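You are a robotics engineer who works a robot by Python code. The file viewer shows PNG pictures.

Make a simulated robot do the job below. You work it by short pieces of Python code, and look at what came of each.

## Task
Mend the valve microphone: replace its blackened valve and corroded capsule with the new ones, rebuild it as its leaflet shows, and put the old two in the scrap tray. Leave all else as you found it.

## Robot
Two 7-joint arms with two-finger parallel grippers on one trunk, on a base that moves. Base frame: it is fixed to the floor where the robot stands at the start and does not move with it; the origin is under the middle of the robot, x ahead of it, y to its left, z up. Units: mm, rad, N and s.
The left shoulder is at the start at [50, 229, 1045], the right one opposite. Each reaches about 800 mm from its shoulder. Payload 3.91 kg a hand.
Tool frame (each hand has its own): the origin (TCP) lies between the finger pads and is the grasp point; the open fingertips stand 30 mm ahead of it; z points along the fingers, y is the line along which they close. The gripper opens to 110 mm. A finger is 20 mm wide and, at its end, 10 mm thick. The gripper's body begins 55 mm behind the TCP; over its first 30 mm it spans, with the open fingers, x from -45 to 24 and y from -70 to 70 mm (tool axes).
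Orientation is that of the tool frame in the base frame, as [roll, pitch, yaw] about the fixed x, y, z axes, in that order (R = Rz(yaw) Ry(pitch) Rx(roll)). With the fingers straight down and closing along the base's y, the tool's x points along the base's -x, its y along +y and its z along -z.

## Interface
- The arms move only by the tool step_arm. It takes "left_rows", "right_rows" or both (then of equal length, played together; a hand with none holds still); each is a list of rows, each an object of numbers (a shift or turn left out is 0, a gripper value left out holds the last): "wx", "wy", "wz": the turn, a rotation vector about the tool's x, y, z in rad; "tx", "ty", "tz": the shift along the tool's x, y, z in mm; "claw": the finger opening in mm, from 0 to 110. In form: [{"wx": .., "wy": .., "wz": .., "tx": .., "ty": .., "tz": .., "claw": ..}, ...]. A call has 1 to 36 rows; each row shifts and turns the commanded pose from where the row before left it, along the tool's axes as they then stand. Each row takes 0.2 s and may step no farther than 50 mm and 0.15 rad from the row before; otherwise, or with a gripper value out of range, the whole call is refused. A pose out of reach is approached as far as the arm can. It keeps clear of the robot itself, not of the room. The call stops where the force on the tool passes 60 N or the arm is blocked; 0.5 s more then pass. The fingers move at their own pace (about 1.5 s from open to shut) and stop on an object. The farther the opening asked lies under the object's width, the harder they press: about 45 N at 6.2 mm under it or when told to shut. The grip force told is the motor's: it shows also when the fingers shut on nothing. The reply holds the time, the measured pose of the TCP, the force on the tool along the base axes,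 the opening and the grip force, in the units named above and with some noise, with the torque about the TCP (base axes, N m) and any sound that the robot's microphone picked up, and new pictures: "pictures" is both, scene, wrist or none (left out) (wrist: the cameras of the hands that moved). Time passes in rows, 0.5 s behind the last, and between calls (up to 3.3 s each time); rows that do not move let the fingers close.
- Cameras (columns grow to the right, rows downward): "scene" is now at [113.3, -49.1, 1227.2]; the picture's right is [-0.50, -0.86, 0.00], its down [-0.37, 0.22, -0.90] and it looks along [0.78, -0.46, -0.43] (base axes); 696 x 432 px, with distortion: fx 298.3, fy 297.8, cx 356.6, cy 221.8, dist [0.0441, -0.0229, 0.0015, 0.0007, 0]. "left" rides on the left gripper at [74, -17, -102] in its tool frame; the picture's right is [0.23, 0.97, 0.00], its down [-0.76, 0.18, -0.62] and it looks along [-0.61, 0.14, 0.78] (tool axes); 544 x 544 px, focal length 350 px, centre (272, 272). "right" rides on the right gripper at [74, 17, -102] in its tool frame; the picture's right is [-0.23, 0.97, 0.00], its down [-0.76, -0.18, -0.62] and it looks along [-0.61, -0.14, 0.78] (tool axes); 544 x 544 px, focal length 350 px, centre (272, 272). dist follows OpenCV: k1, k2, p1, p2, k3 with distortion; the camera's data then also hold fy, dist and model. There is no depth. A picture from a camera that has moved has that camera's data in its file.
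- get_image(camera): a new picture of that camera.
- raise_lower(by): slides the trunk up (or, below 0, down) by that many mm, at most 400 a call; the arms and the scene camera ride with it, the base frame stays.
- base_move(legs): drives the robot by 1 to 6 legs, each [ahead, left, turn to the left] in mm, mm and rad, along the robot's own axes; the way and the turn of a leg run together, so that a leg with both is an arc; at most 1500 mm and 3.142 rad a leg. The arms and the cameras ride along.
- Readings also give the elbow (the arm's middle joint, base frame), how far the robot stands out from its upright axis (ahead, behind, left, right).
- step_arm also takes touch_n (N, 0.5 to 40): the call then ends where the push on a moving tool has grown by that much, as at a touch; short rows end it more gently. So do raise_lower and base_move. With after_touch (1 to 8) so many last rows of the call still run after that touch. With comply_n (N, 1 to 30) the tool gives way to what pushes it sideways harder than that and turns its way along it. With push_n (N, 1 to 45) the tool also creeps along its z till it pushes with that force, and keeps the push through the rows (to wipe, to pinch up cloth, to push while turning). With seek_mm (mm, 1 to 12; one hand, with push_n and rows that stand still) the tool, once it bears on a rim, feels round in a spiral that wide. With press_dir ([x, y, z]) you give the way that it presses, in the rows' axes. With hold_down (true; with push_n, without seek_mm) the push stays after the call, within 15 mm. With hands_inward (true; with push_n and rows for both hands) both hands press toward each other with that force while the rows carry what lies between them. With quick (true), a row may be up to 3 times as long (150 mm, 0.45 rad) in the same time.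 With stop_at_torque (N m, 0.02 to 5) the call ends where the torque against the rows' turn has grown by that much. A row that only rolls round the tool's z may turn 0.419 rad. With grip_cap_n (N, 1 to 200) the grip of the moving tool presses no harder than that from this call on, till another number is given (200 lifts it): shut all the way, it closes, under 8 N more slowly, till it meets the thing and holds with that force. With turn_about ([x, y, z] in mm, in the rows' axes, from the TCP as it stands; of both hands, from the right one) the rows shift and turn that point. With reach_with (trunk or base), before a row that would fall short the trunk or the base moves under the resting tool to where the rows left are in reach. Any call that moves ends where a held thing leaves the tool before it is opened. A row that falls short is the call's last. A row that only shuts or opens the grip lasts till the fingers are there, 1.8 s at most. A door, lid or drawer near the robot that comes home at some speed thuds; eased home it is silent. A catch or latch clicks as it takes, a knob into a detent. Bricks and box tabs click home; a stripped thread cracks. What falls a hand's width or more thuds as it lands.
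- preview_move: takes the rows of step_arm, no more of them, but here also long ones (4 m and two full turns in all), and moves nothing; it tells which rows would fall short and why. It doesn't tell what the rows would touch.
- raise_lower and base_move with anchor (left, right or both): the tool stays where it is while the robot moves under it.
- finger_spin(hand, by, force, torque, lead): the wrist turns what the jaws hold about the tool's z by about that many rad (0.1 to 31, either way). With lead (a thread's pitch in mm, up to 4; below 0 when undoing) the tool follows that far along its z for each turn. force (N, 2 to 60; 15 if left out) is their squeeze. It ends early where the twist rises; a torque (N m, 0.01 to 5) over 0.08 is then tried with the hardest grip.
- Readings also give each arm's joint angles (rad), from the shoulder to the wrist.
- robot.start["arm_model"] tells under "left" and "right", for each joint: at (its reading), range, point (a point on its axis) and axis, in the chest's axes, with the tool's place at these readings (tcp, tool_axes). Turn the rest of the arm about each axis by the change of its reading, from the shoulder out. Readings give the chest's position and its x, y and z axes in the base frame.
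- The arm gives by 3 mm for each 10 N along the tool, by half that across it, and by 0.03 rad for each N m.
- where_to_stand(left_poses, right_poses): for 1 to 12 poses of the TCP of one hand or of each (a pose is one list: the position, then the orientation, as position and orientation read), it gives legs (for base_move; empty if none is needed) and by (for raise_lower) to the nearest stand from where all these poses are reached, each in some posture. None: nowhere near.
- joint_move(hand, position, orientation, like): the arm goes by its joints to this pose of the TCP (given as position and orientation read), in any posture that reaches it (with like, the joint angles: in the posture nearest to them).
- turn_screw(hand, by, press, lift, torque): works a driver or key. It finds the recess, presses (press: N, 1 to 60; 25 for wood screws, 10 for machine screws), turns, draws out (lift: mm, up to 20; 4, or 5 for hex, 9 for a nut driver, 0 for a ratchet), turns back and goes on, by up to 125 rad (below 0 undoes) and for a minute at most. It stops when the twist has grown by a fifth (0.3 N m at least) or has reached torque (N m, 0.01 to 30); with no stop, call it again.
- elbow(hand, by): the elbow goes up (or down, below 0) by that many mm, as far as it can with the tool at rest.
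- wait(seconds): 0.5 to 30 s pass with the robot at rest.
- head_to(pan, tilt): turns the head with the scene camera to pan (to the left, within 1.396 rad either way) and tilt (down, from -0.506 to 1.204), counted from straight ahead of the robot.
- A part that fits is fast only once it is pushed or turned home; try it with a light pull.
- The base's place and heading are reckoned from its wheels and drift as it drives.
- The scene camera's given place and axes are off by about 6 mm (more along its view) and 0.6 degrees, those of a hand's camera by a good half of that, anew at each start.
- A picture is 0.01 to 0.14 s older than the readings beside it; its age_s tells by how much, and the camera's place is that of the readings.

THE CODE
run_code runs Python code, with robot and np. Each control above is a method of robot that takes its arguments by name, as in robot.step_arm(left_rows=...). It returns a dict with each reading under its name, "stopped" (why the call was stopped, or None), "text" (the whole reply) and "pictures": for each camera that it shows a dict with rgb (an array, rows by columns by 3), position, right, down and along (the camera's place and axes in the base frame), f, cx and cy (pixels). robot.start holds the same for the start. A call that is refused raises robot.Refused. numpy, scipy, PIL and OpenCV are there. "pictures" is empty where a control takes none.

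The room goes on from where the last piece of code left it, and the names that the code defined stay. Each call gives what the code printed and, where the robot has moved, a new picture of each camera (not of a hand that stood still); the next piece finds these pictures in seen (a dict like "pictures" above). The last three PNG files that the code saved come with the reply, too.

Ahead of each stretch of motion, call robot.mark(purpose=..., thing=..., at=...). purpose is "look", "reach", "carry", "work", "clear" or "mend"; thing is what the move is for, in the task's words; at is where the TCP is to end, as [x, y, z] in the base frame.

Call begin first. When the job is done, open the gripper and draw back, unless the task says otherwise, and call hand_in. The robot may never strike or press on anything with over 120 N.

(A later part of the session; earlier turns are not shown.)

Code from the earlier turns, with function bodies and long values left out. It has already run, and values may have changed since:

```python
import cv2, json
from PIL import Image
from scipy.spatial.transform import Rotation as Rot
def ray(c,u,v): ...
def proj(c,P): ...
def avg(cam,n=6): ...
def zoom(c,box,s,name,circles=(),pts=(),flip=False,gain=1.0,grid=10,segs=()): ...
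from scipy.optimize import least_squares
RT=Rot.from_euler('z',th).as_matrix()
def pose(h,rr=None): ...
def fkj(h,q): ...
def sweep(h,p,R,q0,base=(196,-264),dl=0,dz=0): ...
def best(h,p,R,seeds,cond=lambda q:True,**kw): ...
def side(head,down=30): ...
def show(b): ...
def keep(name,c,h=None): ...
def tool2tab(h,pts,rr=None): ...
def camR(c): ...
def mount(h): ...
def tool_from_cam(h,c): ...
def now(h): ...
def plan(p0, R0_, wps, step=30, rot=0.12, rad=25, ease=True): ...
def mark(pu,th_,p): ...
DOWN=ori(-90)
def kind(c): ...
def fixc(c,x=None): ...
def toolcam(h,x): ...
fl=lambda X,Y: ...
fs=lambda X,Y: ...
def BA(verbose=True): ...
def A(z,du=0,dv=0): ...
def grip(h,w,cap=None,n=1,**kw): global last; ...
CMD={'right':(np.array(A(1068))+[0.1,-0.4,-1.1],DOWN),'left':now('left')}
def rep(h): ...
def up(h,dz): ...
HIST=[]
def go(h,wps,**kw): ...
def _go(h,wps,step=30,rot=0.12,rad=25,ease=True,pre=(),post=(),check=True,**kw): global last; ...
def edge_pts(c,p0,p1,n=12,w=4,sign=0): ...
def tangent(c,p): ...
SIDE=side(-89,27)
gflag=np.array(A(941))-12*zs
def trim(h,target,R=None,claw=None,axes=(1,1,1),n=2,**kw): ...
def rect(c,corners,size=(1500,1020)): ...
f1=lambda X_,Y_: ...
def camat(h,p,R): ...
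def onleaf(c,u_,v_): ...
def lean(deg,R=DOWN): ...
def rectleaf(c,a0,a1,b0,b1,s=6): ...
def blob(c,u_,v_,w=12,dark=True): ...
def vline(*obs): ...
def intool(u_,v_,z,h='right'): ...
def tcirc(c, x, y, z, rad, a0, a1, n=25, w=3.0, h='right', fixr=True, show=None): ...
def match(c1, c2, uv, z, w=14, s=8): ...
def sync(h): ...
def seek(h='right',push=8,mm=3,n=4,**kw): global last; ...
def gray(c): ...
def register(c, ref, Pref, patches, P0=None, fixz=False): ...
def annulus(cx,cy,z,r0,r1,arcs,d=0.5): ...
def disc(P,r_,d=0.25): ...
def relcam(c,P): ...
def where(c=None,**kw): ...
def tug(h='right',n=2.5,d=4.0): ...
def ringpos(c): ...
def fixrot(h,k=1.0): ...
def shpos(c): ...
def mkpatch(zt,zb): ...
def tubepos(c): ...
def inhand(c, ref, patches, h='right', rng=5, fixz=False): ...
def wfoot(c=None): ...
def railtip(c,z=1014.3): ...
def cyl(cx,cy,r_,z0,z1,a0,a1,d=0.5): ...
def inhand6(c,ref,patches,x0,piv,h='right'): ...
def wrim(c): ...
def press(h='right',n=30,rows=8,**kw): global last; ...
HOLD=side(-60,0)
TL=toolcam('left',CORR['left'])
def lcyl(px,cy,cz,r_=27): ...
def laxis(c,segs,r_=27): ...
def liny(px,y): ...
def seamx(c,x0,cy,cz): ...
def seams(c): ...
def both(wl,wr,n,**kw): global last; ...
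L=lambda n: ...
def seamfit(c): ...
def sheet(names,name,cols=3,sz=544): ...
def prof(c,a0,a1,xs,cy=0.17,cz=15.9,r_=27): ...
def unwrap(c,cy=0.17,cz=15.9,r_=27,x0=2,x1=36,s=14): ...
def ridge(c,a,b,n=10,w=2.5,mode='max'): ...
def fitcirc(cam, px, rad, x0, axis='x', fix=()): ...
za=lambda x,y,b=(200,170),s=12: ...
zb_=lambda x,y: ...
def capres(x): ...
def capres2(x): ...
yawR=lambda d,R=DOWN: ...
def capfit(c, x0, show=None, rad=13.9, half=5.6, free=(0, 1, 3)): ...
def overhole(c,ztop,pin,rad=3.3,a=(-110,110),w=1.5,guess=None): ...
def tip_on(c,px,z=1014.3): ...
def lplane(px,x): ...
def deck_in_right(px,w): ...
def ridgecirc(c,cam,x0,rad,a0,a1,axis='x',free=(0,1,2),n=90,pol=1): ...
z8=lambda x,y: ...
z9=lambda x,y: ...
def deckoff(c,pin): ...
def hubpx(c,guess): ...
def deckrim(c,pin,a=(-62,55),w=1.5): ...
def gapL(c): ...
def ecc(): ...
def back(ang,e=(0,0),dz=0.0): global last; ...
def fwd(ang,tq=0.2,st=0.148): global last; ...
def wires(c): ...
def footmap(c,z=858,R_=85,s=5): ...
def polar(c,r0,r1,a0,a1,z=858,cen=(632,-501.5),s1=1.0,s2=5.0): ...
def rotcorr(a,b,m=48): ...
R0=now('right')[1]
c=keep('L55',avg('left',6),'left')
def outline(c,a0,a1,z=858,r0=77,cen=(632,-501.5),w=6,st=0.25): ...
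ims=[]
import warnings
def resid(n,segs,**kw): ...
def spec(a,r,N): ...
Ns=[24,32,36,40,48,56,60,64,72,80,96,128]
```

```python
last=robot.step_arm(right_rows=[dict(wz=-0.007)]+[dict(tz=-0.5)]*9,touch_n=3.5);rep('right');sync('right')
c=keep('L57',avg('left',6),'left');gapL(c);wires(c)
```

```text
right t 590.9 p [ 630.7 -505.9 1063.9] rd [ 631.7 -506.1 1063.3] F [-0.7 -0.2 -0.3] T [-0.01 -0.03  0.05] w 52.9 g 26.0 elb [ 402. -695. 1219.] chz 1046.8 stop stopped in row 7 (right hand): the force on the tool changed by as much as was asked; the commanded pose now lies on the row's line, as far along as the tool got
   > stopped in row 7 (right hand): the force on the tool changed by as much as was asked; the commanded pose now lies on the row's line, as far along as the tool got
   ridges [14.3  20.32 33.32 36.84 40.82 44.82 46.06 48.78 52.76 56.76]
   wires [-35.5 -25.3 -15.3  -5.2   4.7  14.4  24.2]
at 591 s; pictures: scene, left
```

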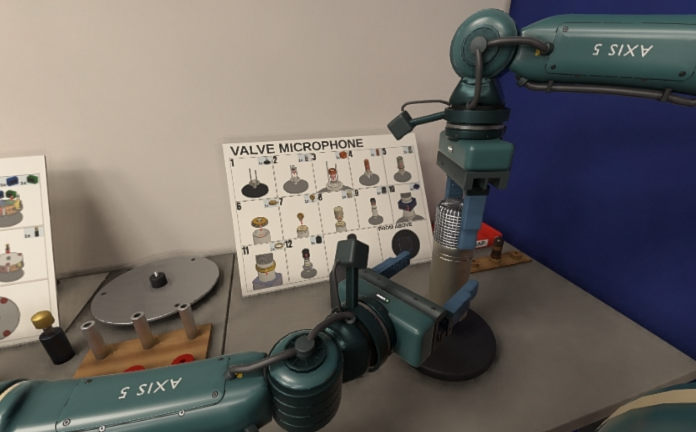

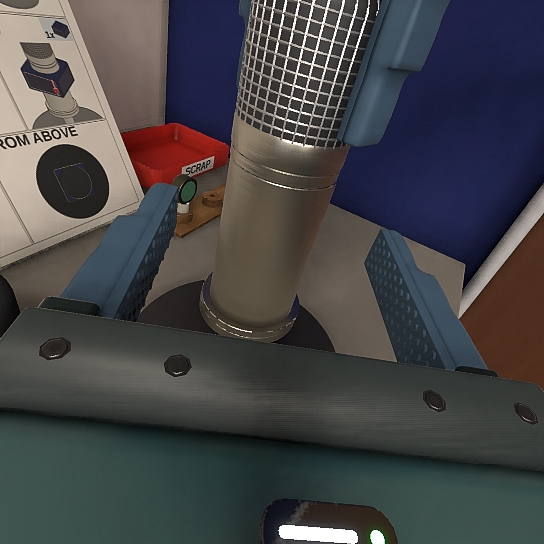

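```python
for h_ in HIST:
    if h_['h']=='left': print(h_['c0'].round(1),h_['cmd'].round(1),h_['true'].round(1),h_['rd'].round(1),h_['q'].round(2),h_['stop'] and 'stop')
sheet(['L3','L4','L5','L6','L7','S3'],'a.png',3,544)
for n in('L3','L4','L5','L6','L7'): print(n,tool_from_cam('left',L(n))[0].round(1),L(n)['tool'][0].round(1))
print(SIDE,gflag)
```

```text
[ 533.2 -153.2 1282.8] [ 631.4 -424.3  982.5] [ 632.9 -423.4  981.7] [ 633.8 -423.   982.7] [ 2.03 -0.18 -2.06  1.33  0.34  0.5  -1.52] None
[ 631.4 -424.3  982.5] [ 630.  -492.2  947.2] [ 629.5 -493.   946.9] [ 630.5 -491.9  946.9] [ 1.94 -0.39 -2.08  1.14  0.36  0.45 -1.51] None
[ 630.  -492.2  947.2] [ 632.1 -490.5  946.8] [ 632.8 -489.5  946.6] [ 633.1 -489.2  946.9] [ 1.94 -0.39 -2.08  1.13  0.36  0.46 -1.51] None
[ 632.1 -490.5  946.8] [ 631.3 -490.5  964.8] [ 632.2 -491.1  964.7] [ 631.6 -492.2  965.4] [ 1.99 -0.39 -2.07  1.14  0.36  0.48 -1.47] None
[ 631.3 -490.5  964.8] [ 630.9 -489.5 1124.8] [ 628.9 -489.1 1123.3] [ 630.4 -490.1 1123.2] [ 2.23 -0.36 -1.91  0.97  0.16  0.72 -1.06] None
[ 630.9 -489.5 1124.8] [ 631. -315.  886.] [ 631.  -312.   884.6] [ 632.3 -312.4  885.6] [ 1.73  0.17 -2.01  1.55 -0.08  0.45 -1.52] None
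[ 631. -315.  886.] [ 631. -315.  864.] [ 631.3 -315.4  876.4] [ 630.7 -314.6  876.2] [ 1.71  0.16 -2.01  1.54 -0.09  0.44 -1.53] stop
[ 631.  -315.   876.4] [ 602.5 -451.2 1001.5] [ 601.3 -450.4 1000.4] [ 602.1 -450.7 1000.9] [ 1.48 -0.08 -1.64  1.76 -0.17 -0.55 -1.49] None
[ 602.5 -451.2 1001.5] [ 626.1 -490.7 1005.3] [ 624.5 -490.1 1004.3] [ 625.7 -491.2 1005.7] [ 1.49 -0.21 -1.63  1.56 -0.16 -0.48 -1.48] None
[ 626.1 -490.7 1005.3] [ 625.7 -490.9 1004.4] [ 624.3 -490.7 1003.9] [ 624.  -491.6 1004.3] [ 1.48 -0.21 -1.63  1.56 -0.17 -0.48 -1.48] None
[ 625.7 -490.9 1029.4] [ 625.7 -490.9 1030.8] [ 624.5 -490.9 1028.8] [ 625.2 -491.7 1030.1] [ 1.57 -0.21 -1.61  1.57 -0.09 -0.48 -1.48] None
[ 624.1 -491.1 1040.8] [ 598. -446.  992.] [ 599.4 -444.8  993.8] [ 598.9 -445.3  995.4] [ 1.47 -0.06 -1.65  1.78 -0.19 -0.56 -1.48] None
L3 [ 632.9 -423.4  981.7] [ 633.8 -423.   982.7]
L4 [ 629.5 -493.   946.9] [ 630.5 -491.9  946.9]
L5 [ 632.7 -489.6  946.5] [ 633.  -489.3  946.8]
L6 [ 628.9 -489.1 1123.3] [ 630.4 -490.1 1123.2]
L7 [ 630.3 -314.8  875.2] [ 630.4 -314.4  876.3]
[[ 0.008 -1.     0.016]
 [-0.454 -0.017 -0.891]
 [ 0.891  0.    -0.454]] [ 631.513 -491.31   946.448]
at 591 s; pictures: a.png
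```

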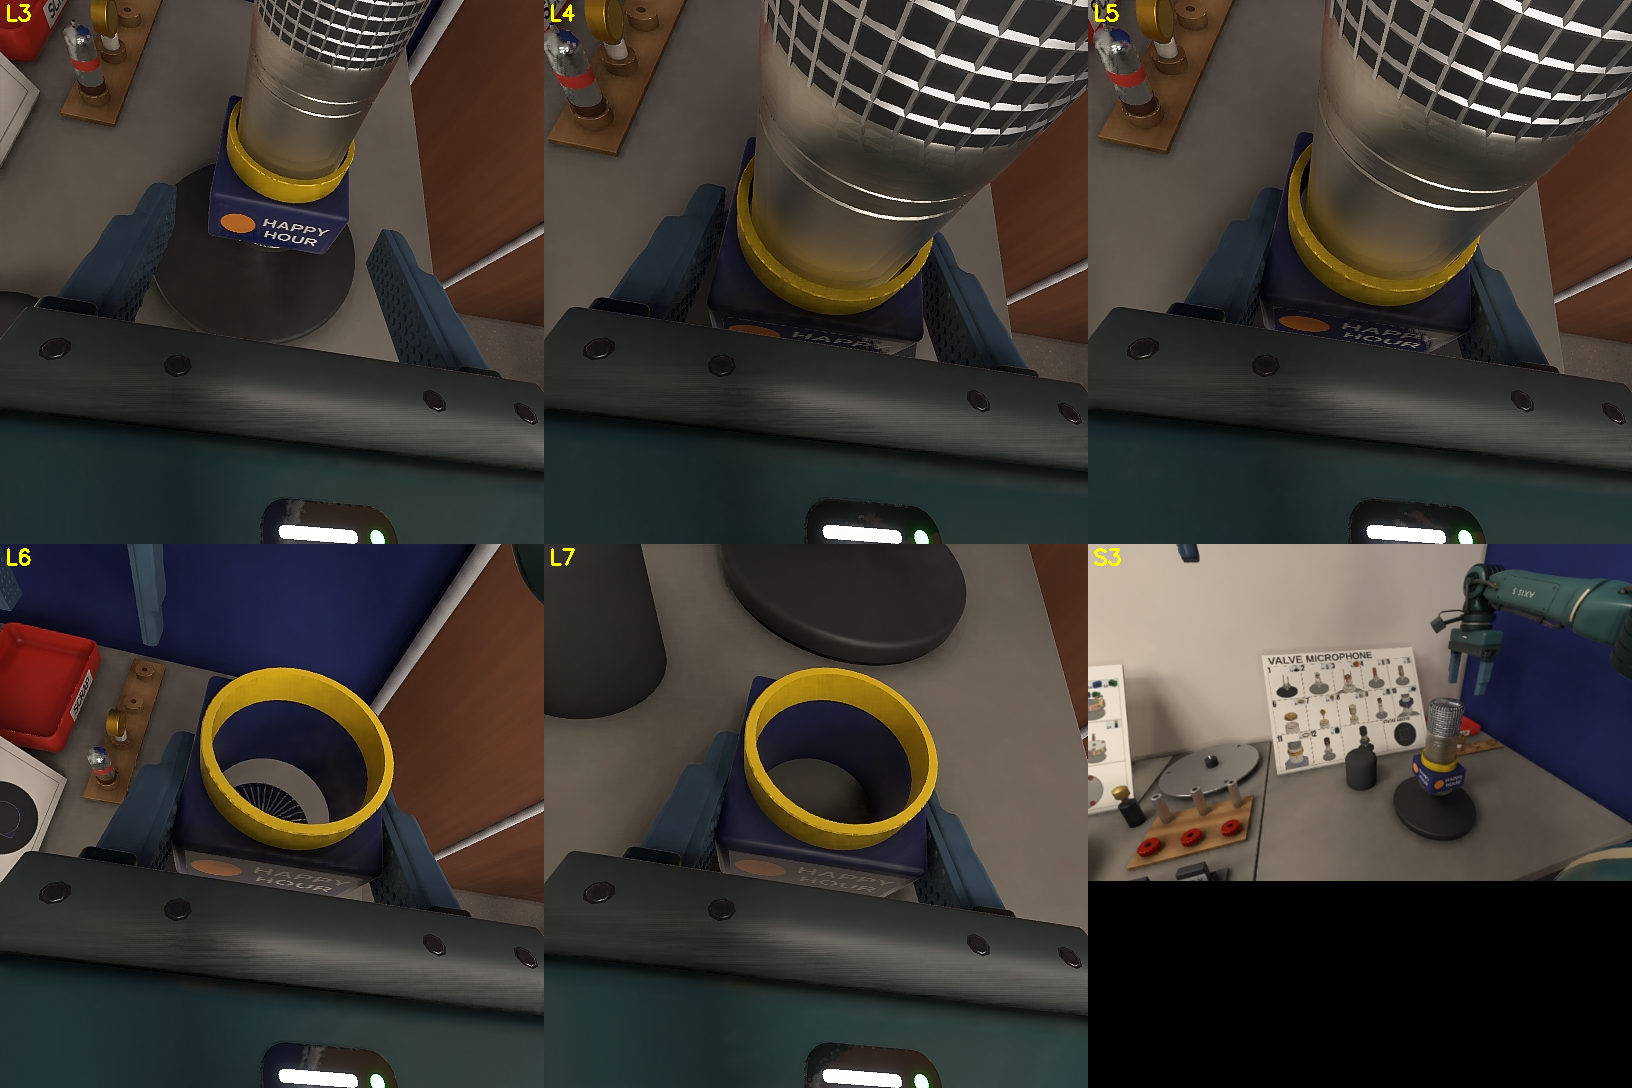

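```python
def go2(wl,wr,step=35,rot=0.12,rad=30,dl=0,dr=0,**kw):
    global last
    rl=[{}]*dl+plan(*CMD['left'],wl,step,rot,rad,True);rr=[{}]*dr+plan(*CMD['right'],wr,step,rot,rad,True);n=max(len(rl),len(rr))
    rl=rl+[{}]*(n-len(rl));rr=rr+[{}]*(n-len(rr))
    x=robot.preview_move(left_rows=rl,right_rows=rr)['text'];assert 'every row is in reach' in x and 'short' not in x,x
    last=robot.step_arm(left_rows=rl,right_rows=rr,**kw)
    for h,w in(('left',wl),('right',wr)):
        rep(h);Rn=[x[1] for x in w if len(x)>1 and x[1] is not None][-1];CMD[h]=(np.array(w[-1][0],float),Rn);print('   err',(now(h)[0]-CMD[h][0]).round(1),np.degrees(Rot.from_matrix(now(h)[1]@Rn.T).as_rotvec()).round(2))
        if last['stopped']: sync(h)
sync('left');sync('right')
mark('clear','grille',(700,-620,1160))
grip('right',68)
gF=np.array([630.8,-315,876.2]);zS=SIDE[:,2]
mark('reach','flag with its ring',gF)
pr,Rr=CMD['right']
go2([((590,-400,1000),HOLD,86),((620,-290,975),SIDE,86),(gF-50*zS+[0,0,6],SIDE,86)],
    [(pr+[0,0,62],Rr,72),((700,-620,1160),DOWN,88)],rad=25)
c=keep('L58',avg('left',4),'left')
zoom(fixc(c),(150,60,410,320),4,'a.png',gain=1.3,circles=[(631,-326.5,901,32)])
```

```text
right t 591.4 p [ 632.  -506.2 1063.1] rd [ 631.3 -505.9 1062.9] F [-0.6  0.7 -0.3] T [ 0.01 -0.02  0.03] w 67.6 g 0.1 elb [ 405. -698. 1216.] chz 1046.8 stop None
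left t 594.1 p [ 629.3 -268.7  905.2] rd [ 629.8 -269.2  905.9] F [ 0.1 -0.9  0.7] T [-0.01 -0.01 -0.02] w 86.5 g 0.0 elb [ 460.  121. 1105.] chz 1047.1 stop None
   err [-0.7  1.8  0.3] [-0.06 -0.03  0.26]
right t 594.1 p [ 701.2 -622.1 1161.1] rd [ 701.4 -622.2 1159.7] F [-0.6  0.5  0.3] T [0.02 0.01 0.  ] w 87.9 g 0.1 elb [ 430. -669. 1237.] chz 1047.1 stop None
   err [ 1.2 -2.1  1.1] [0.03 0.29 0.05]
at 594 s; pictures: scene, right, left, a.png
```

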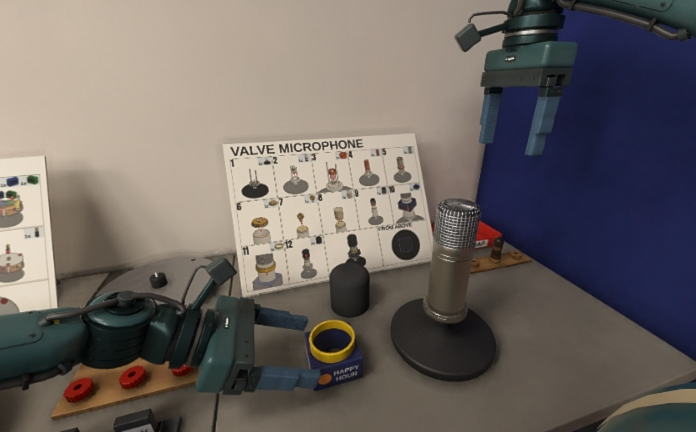

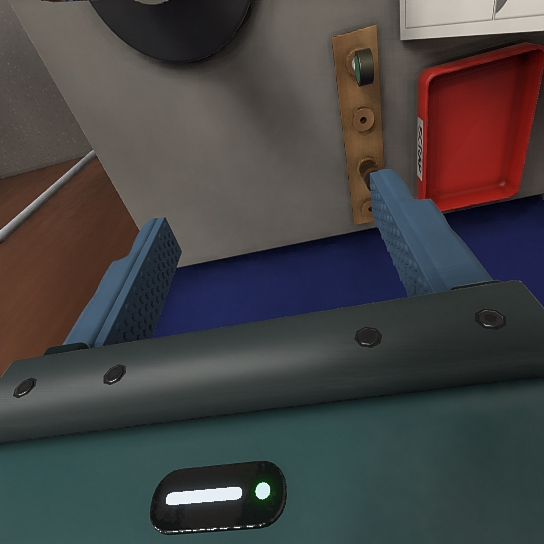

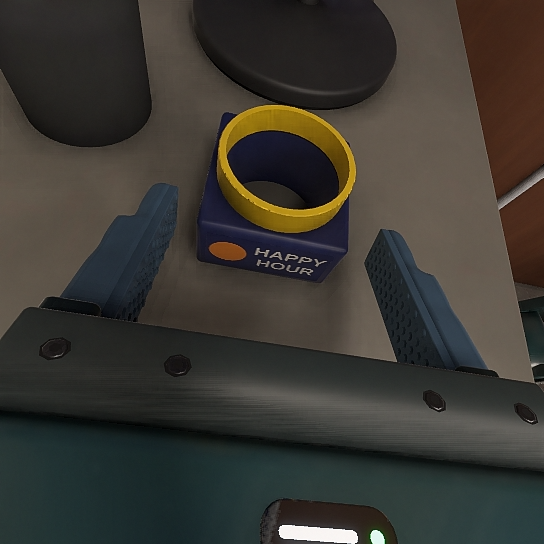

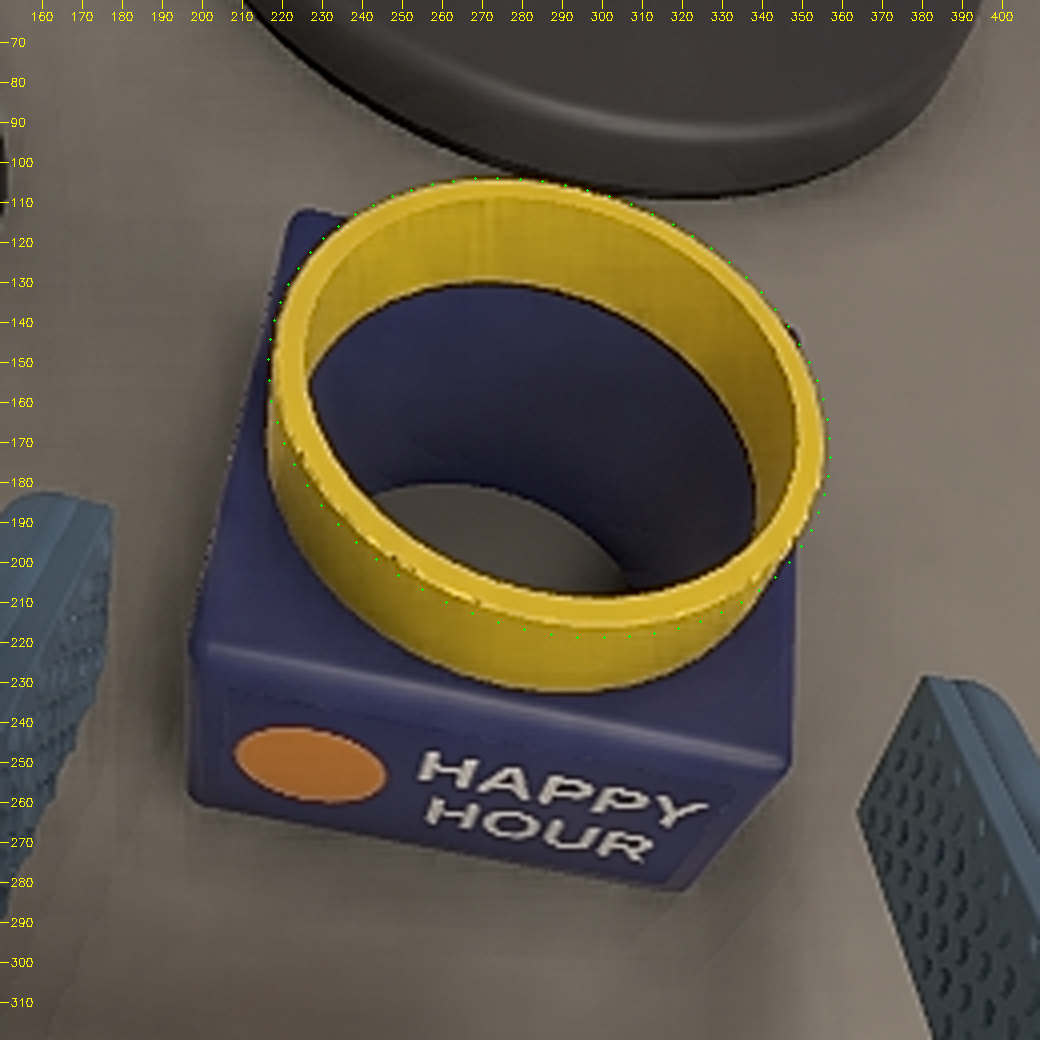

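```python
go('left',[(gF+[0,-1,0],SIDE,82)],step=16)
c=keep('L59',avg('left',4),'left')
UPL=SIDE.T@np.array([0,0,1.]);E1=np.array([0,1.,0]);E2=np.cross(UPL,E1)
def ringL(c,rad=28.6,x0=None):
    # inner top edge (far half) and outer top edge (far half) of the yellow ring in the left tool frame
    im=c['rgb'].astype(np.float32);m=((im[...,0]-im[...,2])>60)&((im[...,1]-im[...,2])>45)&(im[...,0]<1.45*im[...,1]);m=cv2.morphologyEx(m.astype(np.uint8),cv2.MORPH_OPEN,np.ones((2,2)))
    n_,lab,st,_=cv2.connectedComponentsWithStats(m);k=1+st[1:,4].argmax();yy,xx=np.nonzero(lab==k);return np.array([xx.min(),xx.max(),yy.min(),yy.max()])
print(ringL(L('L7')),ringL(L('L6')),ringL(c))
a=zoom(fixc(L('L7')),(160,110,420,360),3,'a.png',gain=1.3);b=zoom(fixc(c),(160,110,420,360),3,'a.png',gain=1.3);Image.fromarray(np.hstack([a,b])).save('a.png')
```

```text
left t 595.6 p [ 632.3 -314.8  876.5] rd [ 631.5 -314.9  876.8] F [ 0.7 -0.4 -0.5] T [ 0.    0.02 -0.03] w 81.4 g 0.1 elb [ 478.   88. 1081.] chz 1047.1 stop None
   err [1.5 1.2 0.3] [-0.28 -0.16 -0.2 ]
[202 394 124 305] [202 394 125 304] [203 394 129 308]
at 596 s; pictures: scene, left, a.png
```

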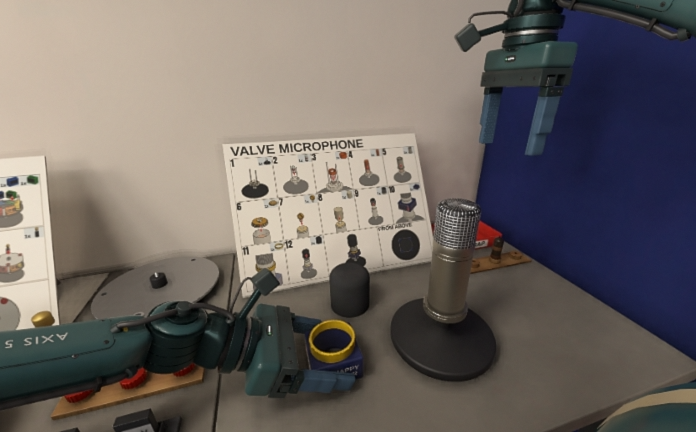

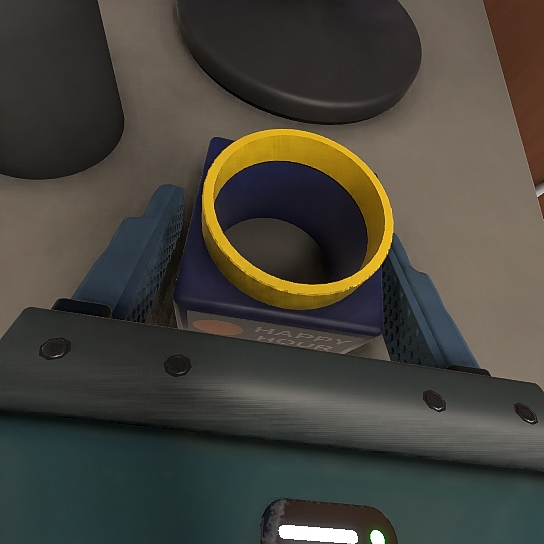

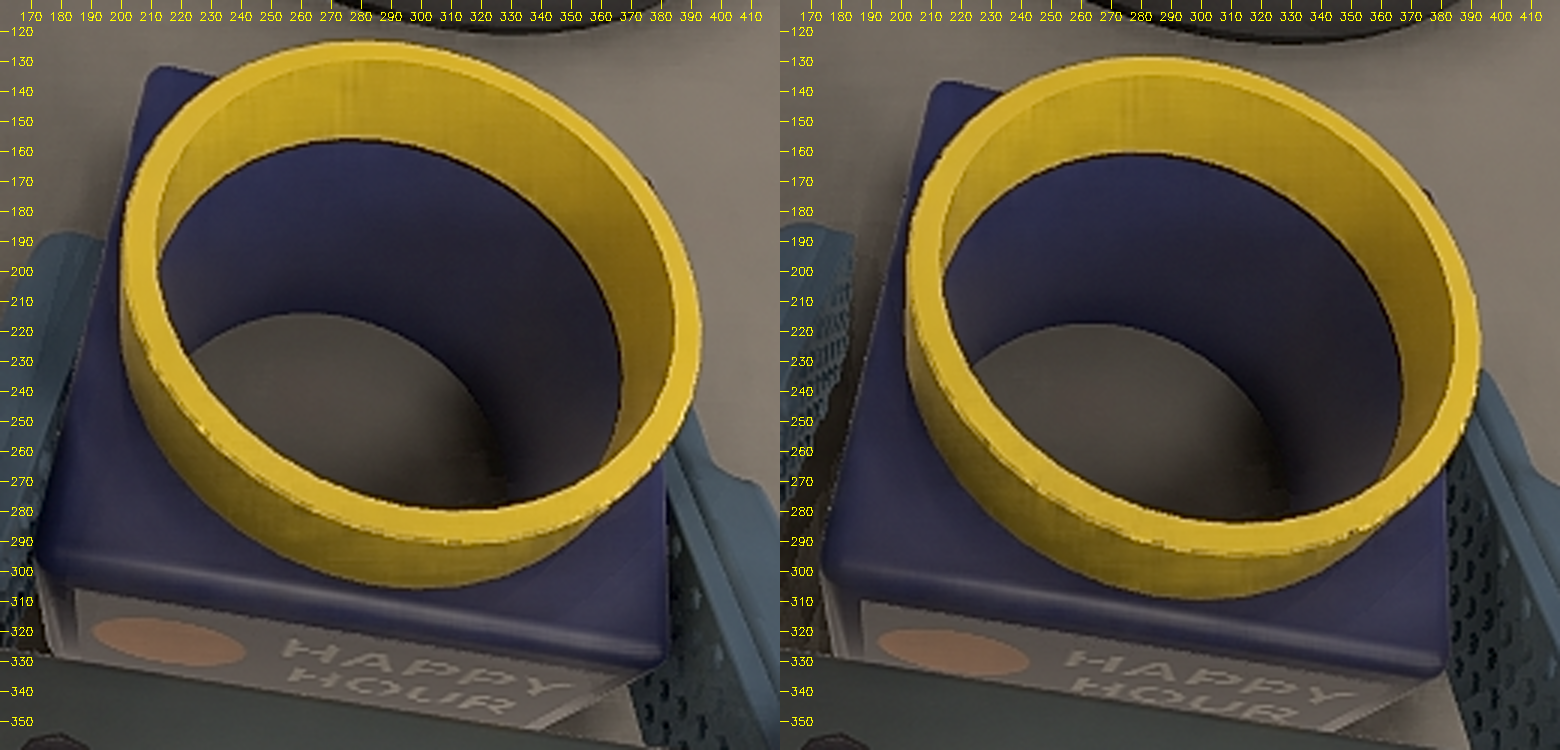

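```python
grip('left',60,cap=18,n=2)
c=keep('L60',avg('left',6),'left');pF,RF=now('left');pF=(pF+pose('left')[0])/2
# flag bore bottom circle (on the table) and ring top circle in the tool frame
def circL(c,cen,rad,a0,a1,w=2.0,n=30,freer=False):
    g=cv2.GaussianBlur(c['rgb'].astype(np.float32),(0,0),0.6);cen=np.array(cen,float)
    for it in range(2):
        P=[]
        for a in np.radians(np.linspace(a0,a1,n)):
            rr=rad+np.linspace(-w,w,61)/(1+it);dv=np.cos(a)*E2+np.sin(a)*E1
            q=proj(TL,cen+rr[:,None]*dv).astype(np.float32);v=cv2.remap(g,q[None,:,0],q[None,:,1],cv2.INTER_CUBIC)[0];k=3*(1+it)
            i=np.linalg.norm(v[2*k:]-v[:-2*k],axis=1).argmax()+k;P.append((rr[i]*np.cos(a),rr[i]*np.sin(a)))
        P=np.array(P);o_=least_squares(lambda t:np.hypot(P[:,0]-t[0],P[:,1]-t[1])-(t[2] if freer else rad),[0,0,rad],loss='cauchy',f_scale=0.15)
        cen=cen+o_.x[0]*E2+o_.x[1]*E1
        if freer: rad=o_.x[2]
    return cen,round(rad,2),round(np.median(np.abs(o_.fun)),2)
print(E2,UPL,pF)
hb=849-pF[2]
for nm,h_,r_,a in(('bore bottom',hb,28.5,(-50,60)),('ring bottom in',hb+40,28.5,(-75,75)),('ring top in',hb+52,28.5,(110,250)),('ring top out',hb+52,31.7,(-100,100))):
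    cc,r2_,e_=circL(c,11*E2+h_*UPL,r_,*a,w=3,freer=True);print(nm,round(cc@E2,2),round(cc@E1,2),round(cc@UPL,1),r2_,e_)
for yw_ in (0,-4):
    Rf=yawR(yw_,SIDE);tg=np.array([632,-502,946.5])-Rf@(11*E2)
    print(yw_,robot.preview_move(left_rows=plan(*CMD['left'],[(up('left',60),SIDE),((tg[0],-400,1122),Rf),((tg[0],tg[1],1122),Rf),(tg,Rf)],60,0.12,25,False))['text'])
```

```text
left t 596.9 p [ 632.2 -314.9  876.4] rd [ 631.4 -314.9  876.7] F [ 0.3 -0.8  0.3] T [-0.02  0.    0.  ] w 69.7 g 17.2 elb [ 476.   85. 1080.] chz 1047.1 stop None
[ 0.454 -0.     0.891] [ 0.891  0.    -0.454] [ 631.821 -314.948  876.562]
bore bottom 12.02 -0.34 -27.6 28.01 0.05
ring bottom in 12.43 -0.15 12.4 27.93 0.03
ring top in 13.57 0.19 24.4 28.23 0.03
ring top out 12.92 0.07 24.4 31.25 0.03
0 every row is in reach
-4 every row is in reach
at 597 s; pictures: scene, left
```

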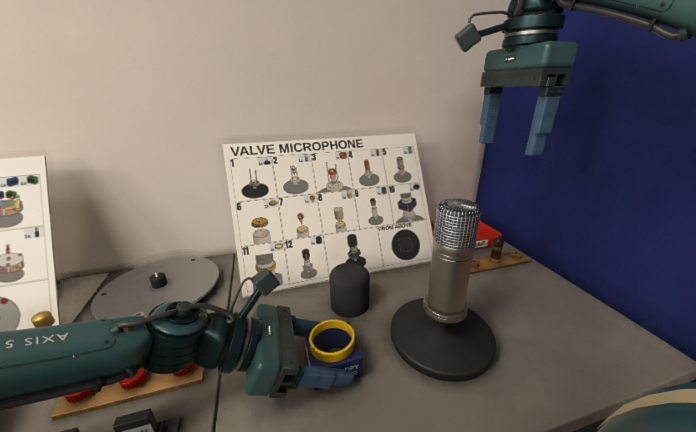

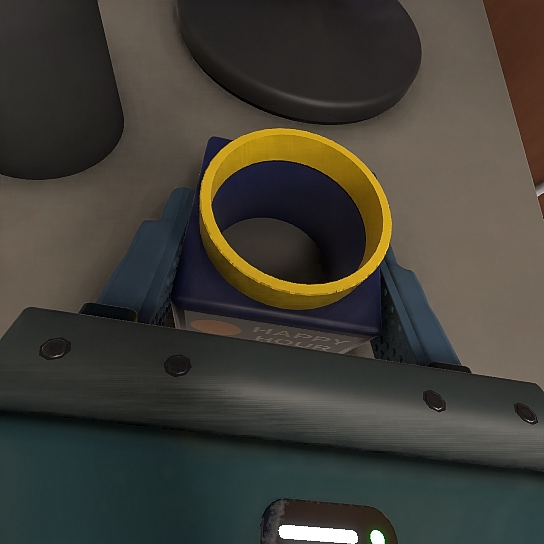

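```python
FA=12.0*E2-0.3*E1
Rf=yawR(-2.5,SIDE);tgF=np.array([632,-502,946.5])-Rf@FA;print(tgF)
mark('carry','flag with its ring',tgF)
go('left',[(up('left',70),SIDE),((tgF[0],-385,1130),Rf),((tgF[0],tgF[1]+8,1134),Rf),((tgF[0],tgF[1],1117),Rf)],step=30,rad=30)
print(last['left_joint angles'])
c=keep('L61',avg('left',6),'left');zoom(fixc(c),(190,120,410,330),5,'a.png',gain=1.6,pts=[(632,-502,1078.5)],circles=[(632,-502,1068,27)])
cs=keep('S19',avg('scene',10));zoom(cs,(400,120,520,260),7,'b.png',gain=1.2)
c=keep('R125',avg('right',4),'right')
```

```text
[ 632.014 -489.996  946.5  ]
left t 600.4 p [ 631.9 -489.7 1117.9] rd [ 631.2 -491.  1117.8] F [-0.2 -0.9 -0.8] T [0. 0. 0.] w 69.7 g 16.6 elb [ 447.  -84. 1201.] chz 1044.3 stop None
   err [-0.1  0.3  0.9] [-0.17 -0.16 -0.22]
[2.182, -0.37, -1.888, 0.929, 0.117, 0.759, -1.093]
at 600 s; pictures: scene, left, a.png, b.png
```

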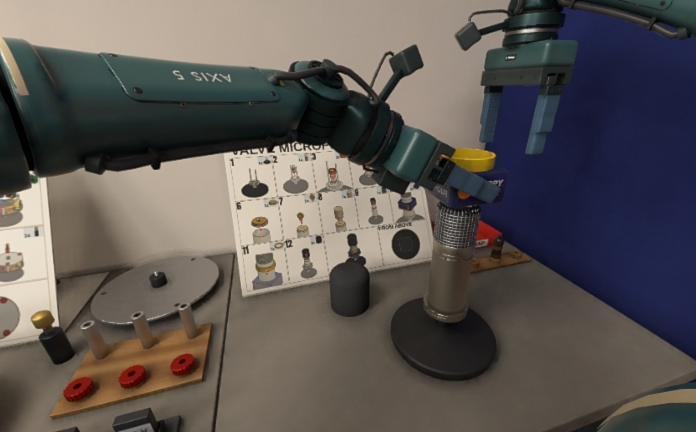

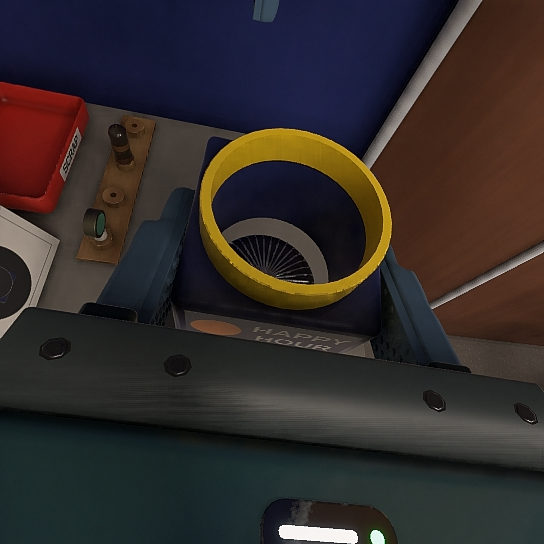

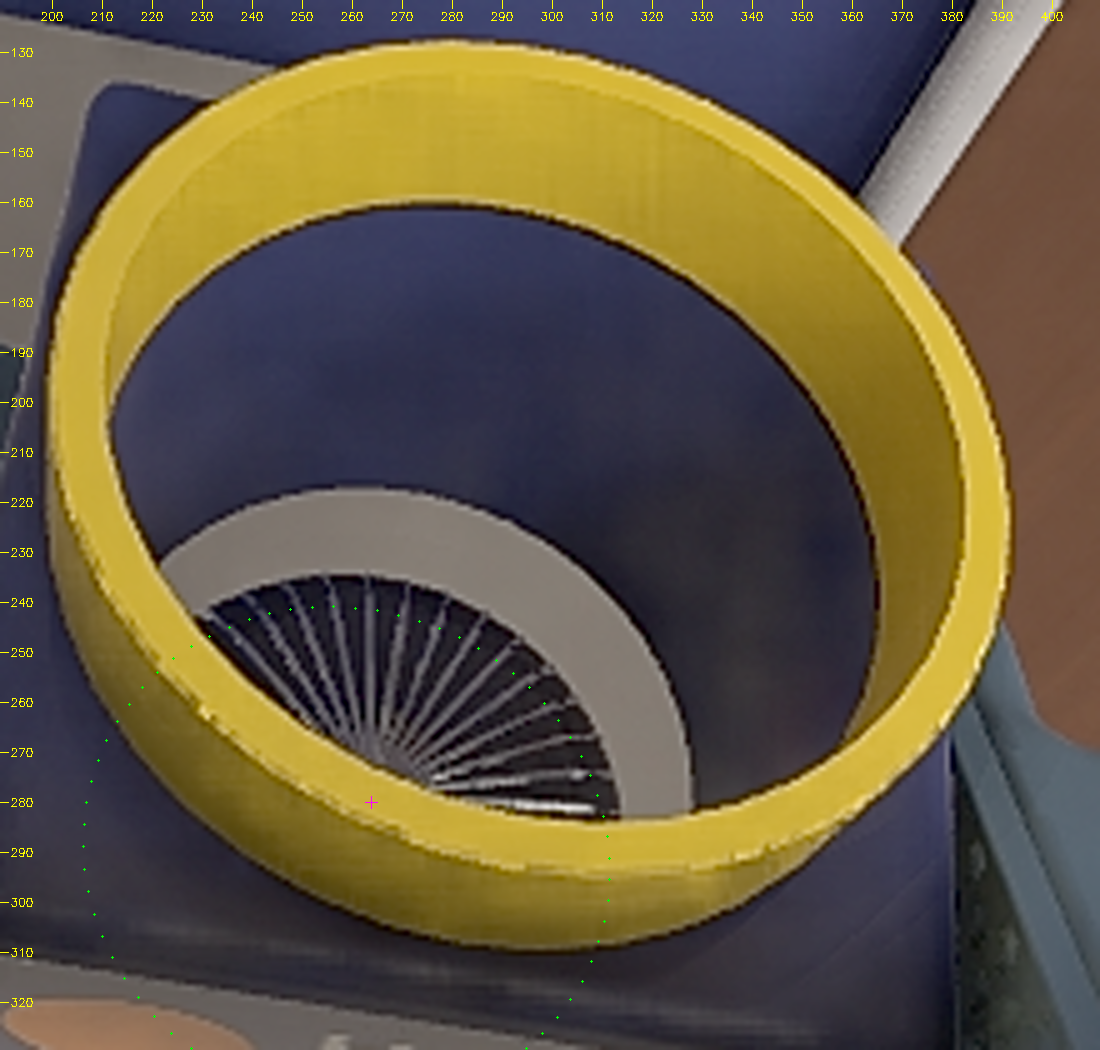

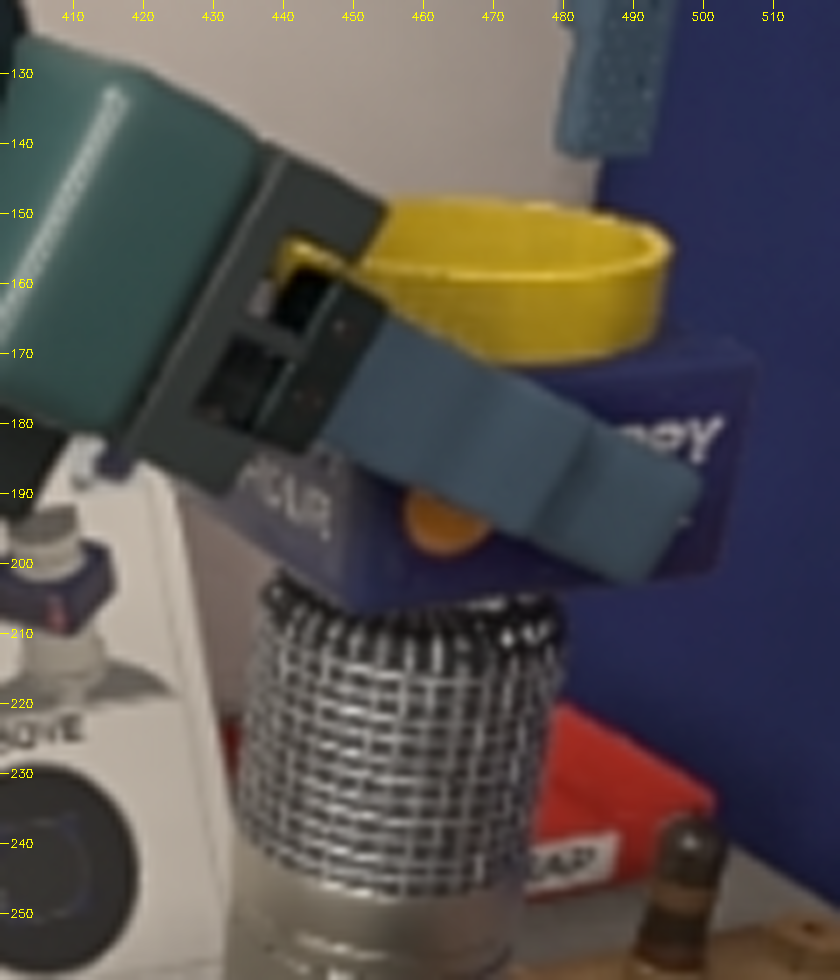

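```python
def huboff(c,px,zh_=1078.7):
    p,R=tool_from_cam('left',c);p=(p+c['tool'][0])/2;h_=zh_-p[2];upl=R.T@np.array([0,0,1.]);o_,d_=ray(TL,*px);P=o_+d_*(h_-o_@upl)/(d_@upl)
    d=R@(P-(FA-27.6*UPL));print('   hub offset',d.round(2));return d
d=huboff(L('L61'),(264.3,278.5))
go('left',[(CMD['left'][0]+[0.8*d[0],0.8*d[1],-9],Rf)],step=3,ease=False,touch_n=3)
c=keep('L62',avg('left',6),'left');zoom(fixc(c),(210,200,350,300),8,'a.png',gain=1.8,pts=[(632,-502,1078.7)])
```

```text
hub offset [ -0.1   -0.99 -11.58]
left t 601.6 p [ 630.9 -490.5 1108.2] rd [ 631.5 -489.6 1109. ] F [ 0.   0.2 -0.5] T [0.02 0.01 0.02] w 69.7 g 16.6 elb [ 449.  -86. 1203.] chz 1044.3 stop None
   err [-1.   0.2  0.2] [-0.12 -0.14 -0.2 ]
at 602 s; pictures: scene, left, a.png
```

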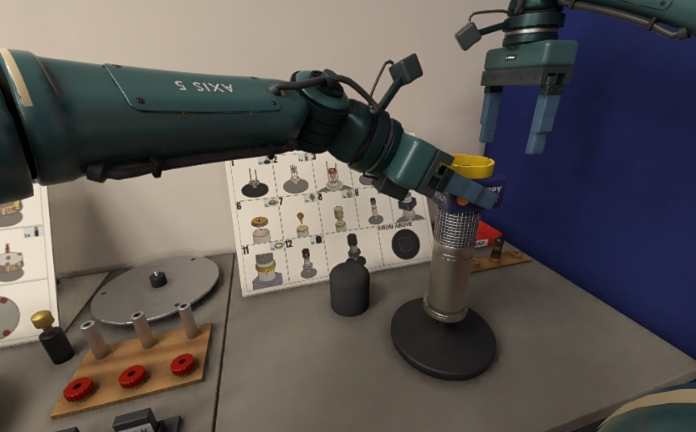

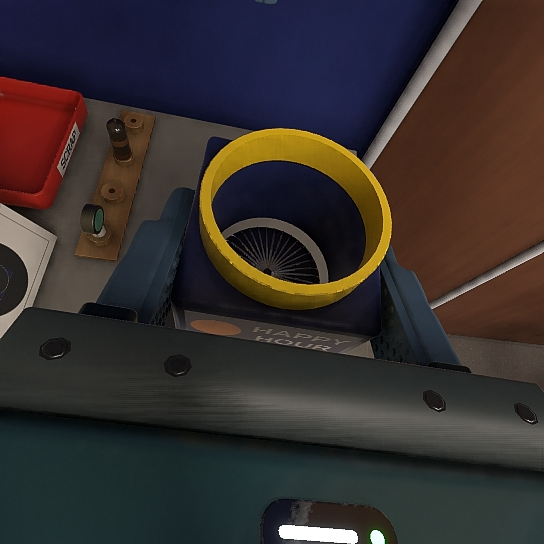

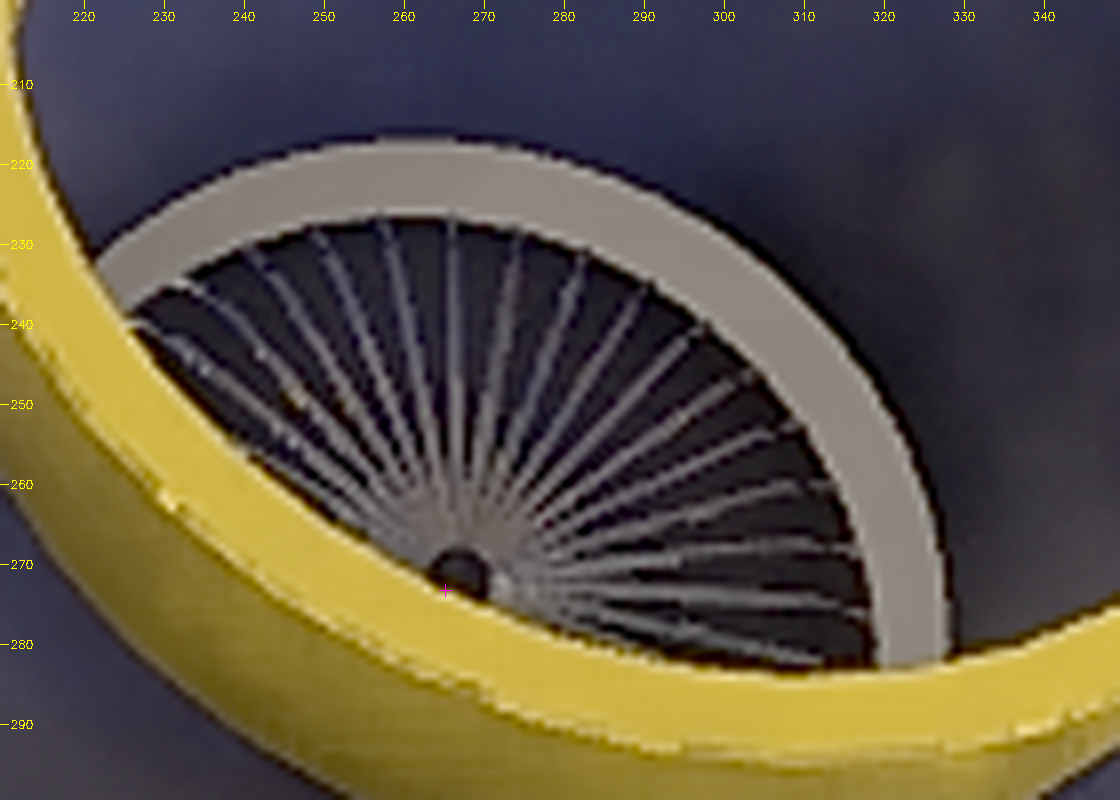

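```python
d=huboff(L('L62'),(266.6,271.8))
p_=CMD['left'][0]+[0.7*d[0],0.7*d[1],-3]
go('left',[(p_,Rf),(p_+[0,0,-52],Rf)],step=3.5,rad=1,ease=False,touch_n=4)
c=keep('L63',avg('left',6),'left');zoom(fixc(c),(190,110,410,330),5,'a.png',gain=1.5)
```

```text
hub offset [ 0.38 -0.4  -2.35]
left t 605.1 p [ 632.3 -490.  1052.9] rd [ 631.6 -489.9 1053.5] F [ 0.7  0.4 -0.4] T [0.05 0.02 0.02] w 69.7 g 17.1 elb [ 464.  -76. 1175.] chz 1044.3 stop None
   err [ 0.1  1.1 -0.1] [-0.16 -0.23 -0.16]
at 605 s; pictures: scene, left, a.png
```

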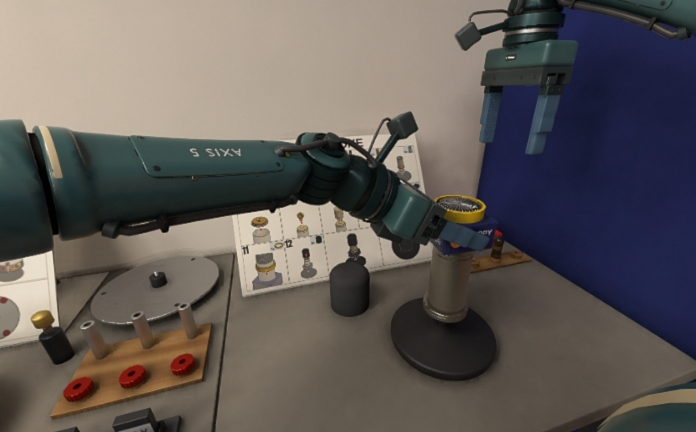

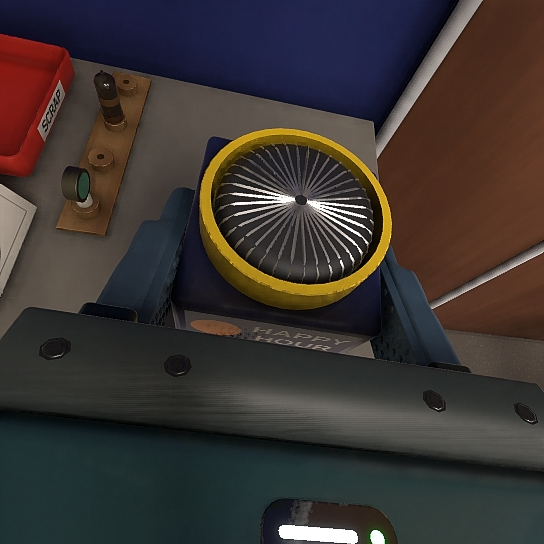

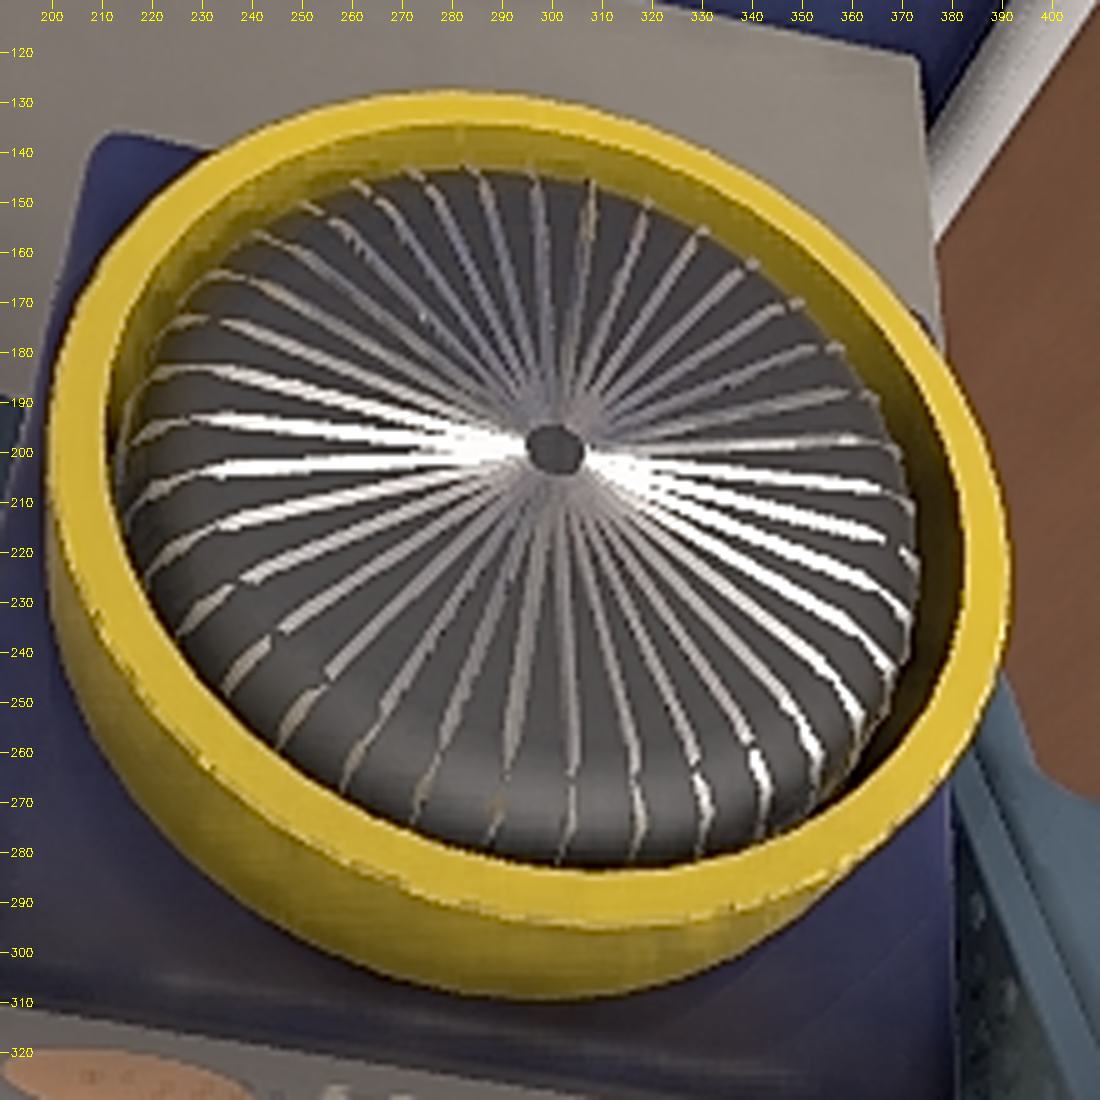

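```python
d=huboff(L('L63'),(300.6,199.5))
p_=CMD['left'][0]+[0.5*d[0],0.5*d[1],0]
go('left',[(np.r_[p_[:2],955],Rf)],step=4.5,ease=False,touch_n=4)
if not last['stopped']:
    go('left',[(np.r_[p_[:2],941],Rf)],step=1.5,ease=False,touch_n=3,check=False)
c=keep('L64',avg('left',6),'left')
a=zoom(fixc(L('L5')),(160,110,420,360),3,'a.png',gain=1.3);b=zoom(fixc(c),(160,110,420,360),3,'a.png',gain=1.3);Image.fromarray(np.hstack([a,b])).save('a.png')
cs=keep('S20',avg('scene',10));zoom(cs,(390,230,510,350),7,'b.png',gain=1.3)
```

```text
hub offset [-0.58 -1.37 53.09]
left t 609.9 p [ 631.8 -491.3  952.6] rd [ 633.2 -492.4  953.3] F [-0.7  0.5 -0.1] T [-0.   -0.01  0.01] w 69.7 g 17.5 elb [ 485.  -75. 1113.] chz 1044.3 stop None
   err [-0.2  0.5 -2.4] [-0.15 -0.07 -0.13]
left t 611.8 p [ 632.5 -491.   947.6] rd [ 632.5 -491.5  948.5] F [0.  0.5 0.2] T [-0.06  0.07 -0.01] w 69.7 g 16.9 elb [ 488.  -73. 1109.] chz 1044.3 stop stopped in row 7 (left hand): the force on the tool changed by as much as was asked; the commanded pose now lies on the row's line, as far along as the tool got
   > stopped in row 7 (left hand): the force on the tool changed by as much as was asked; the commanded pose now lies on the row's line, as far along as the tool got
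at 612 s; pictures: scene, left, a.png, b.png
```

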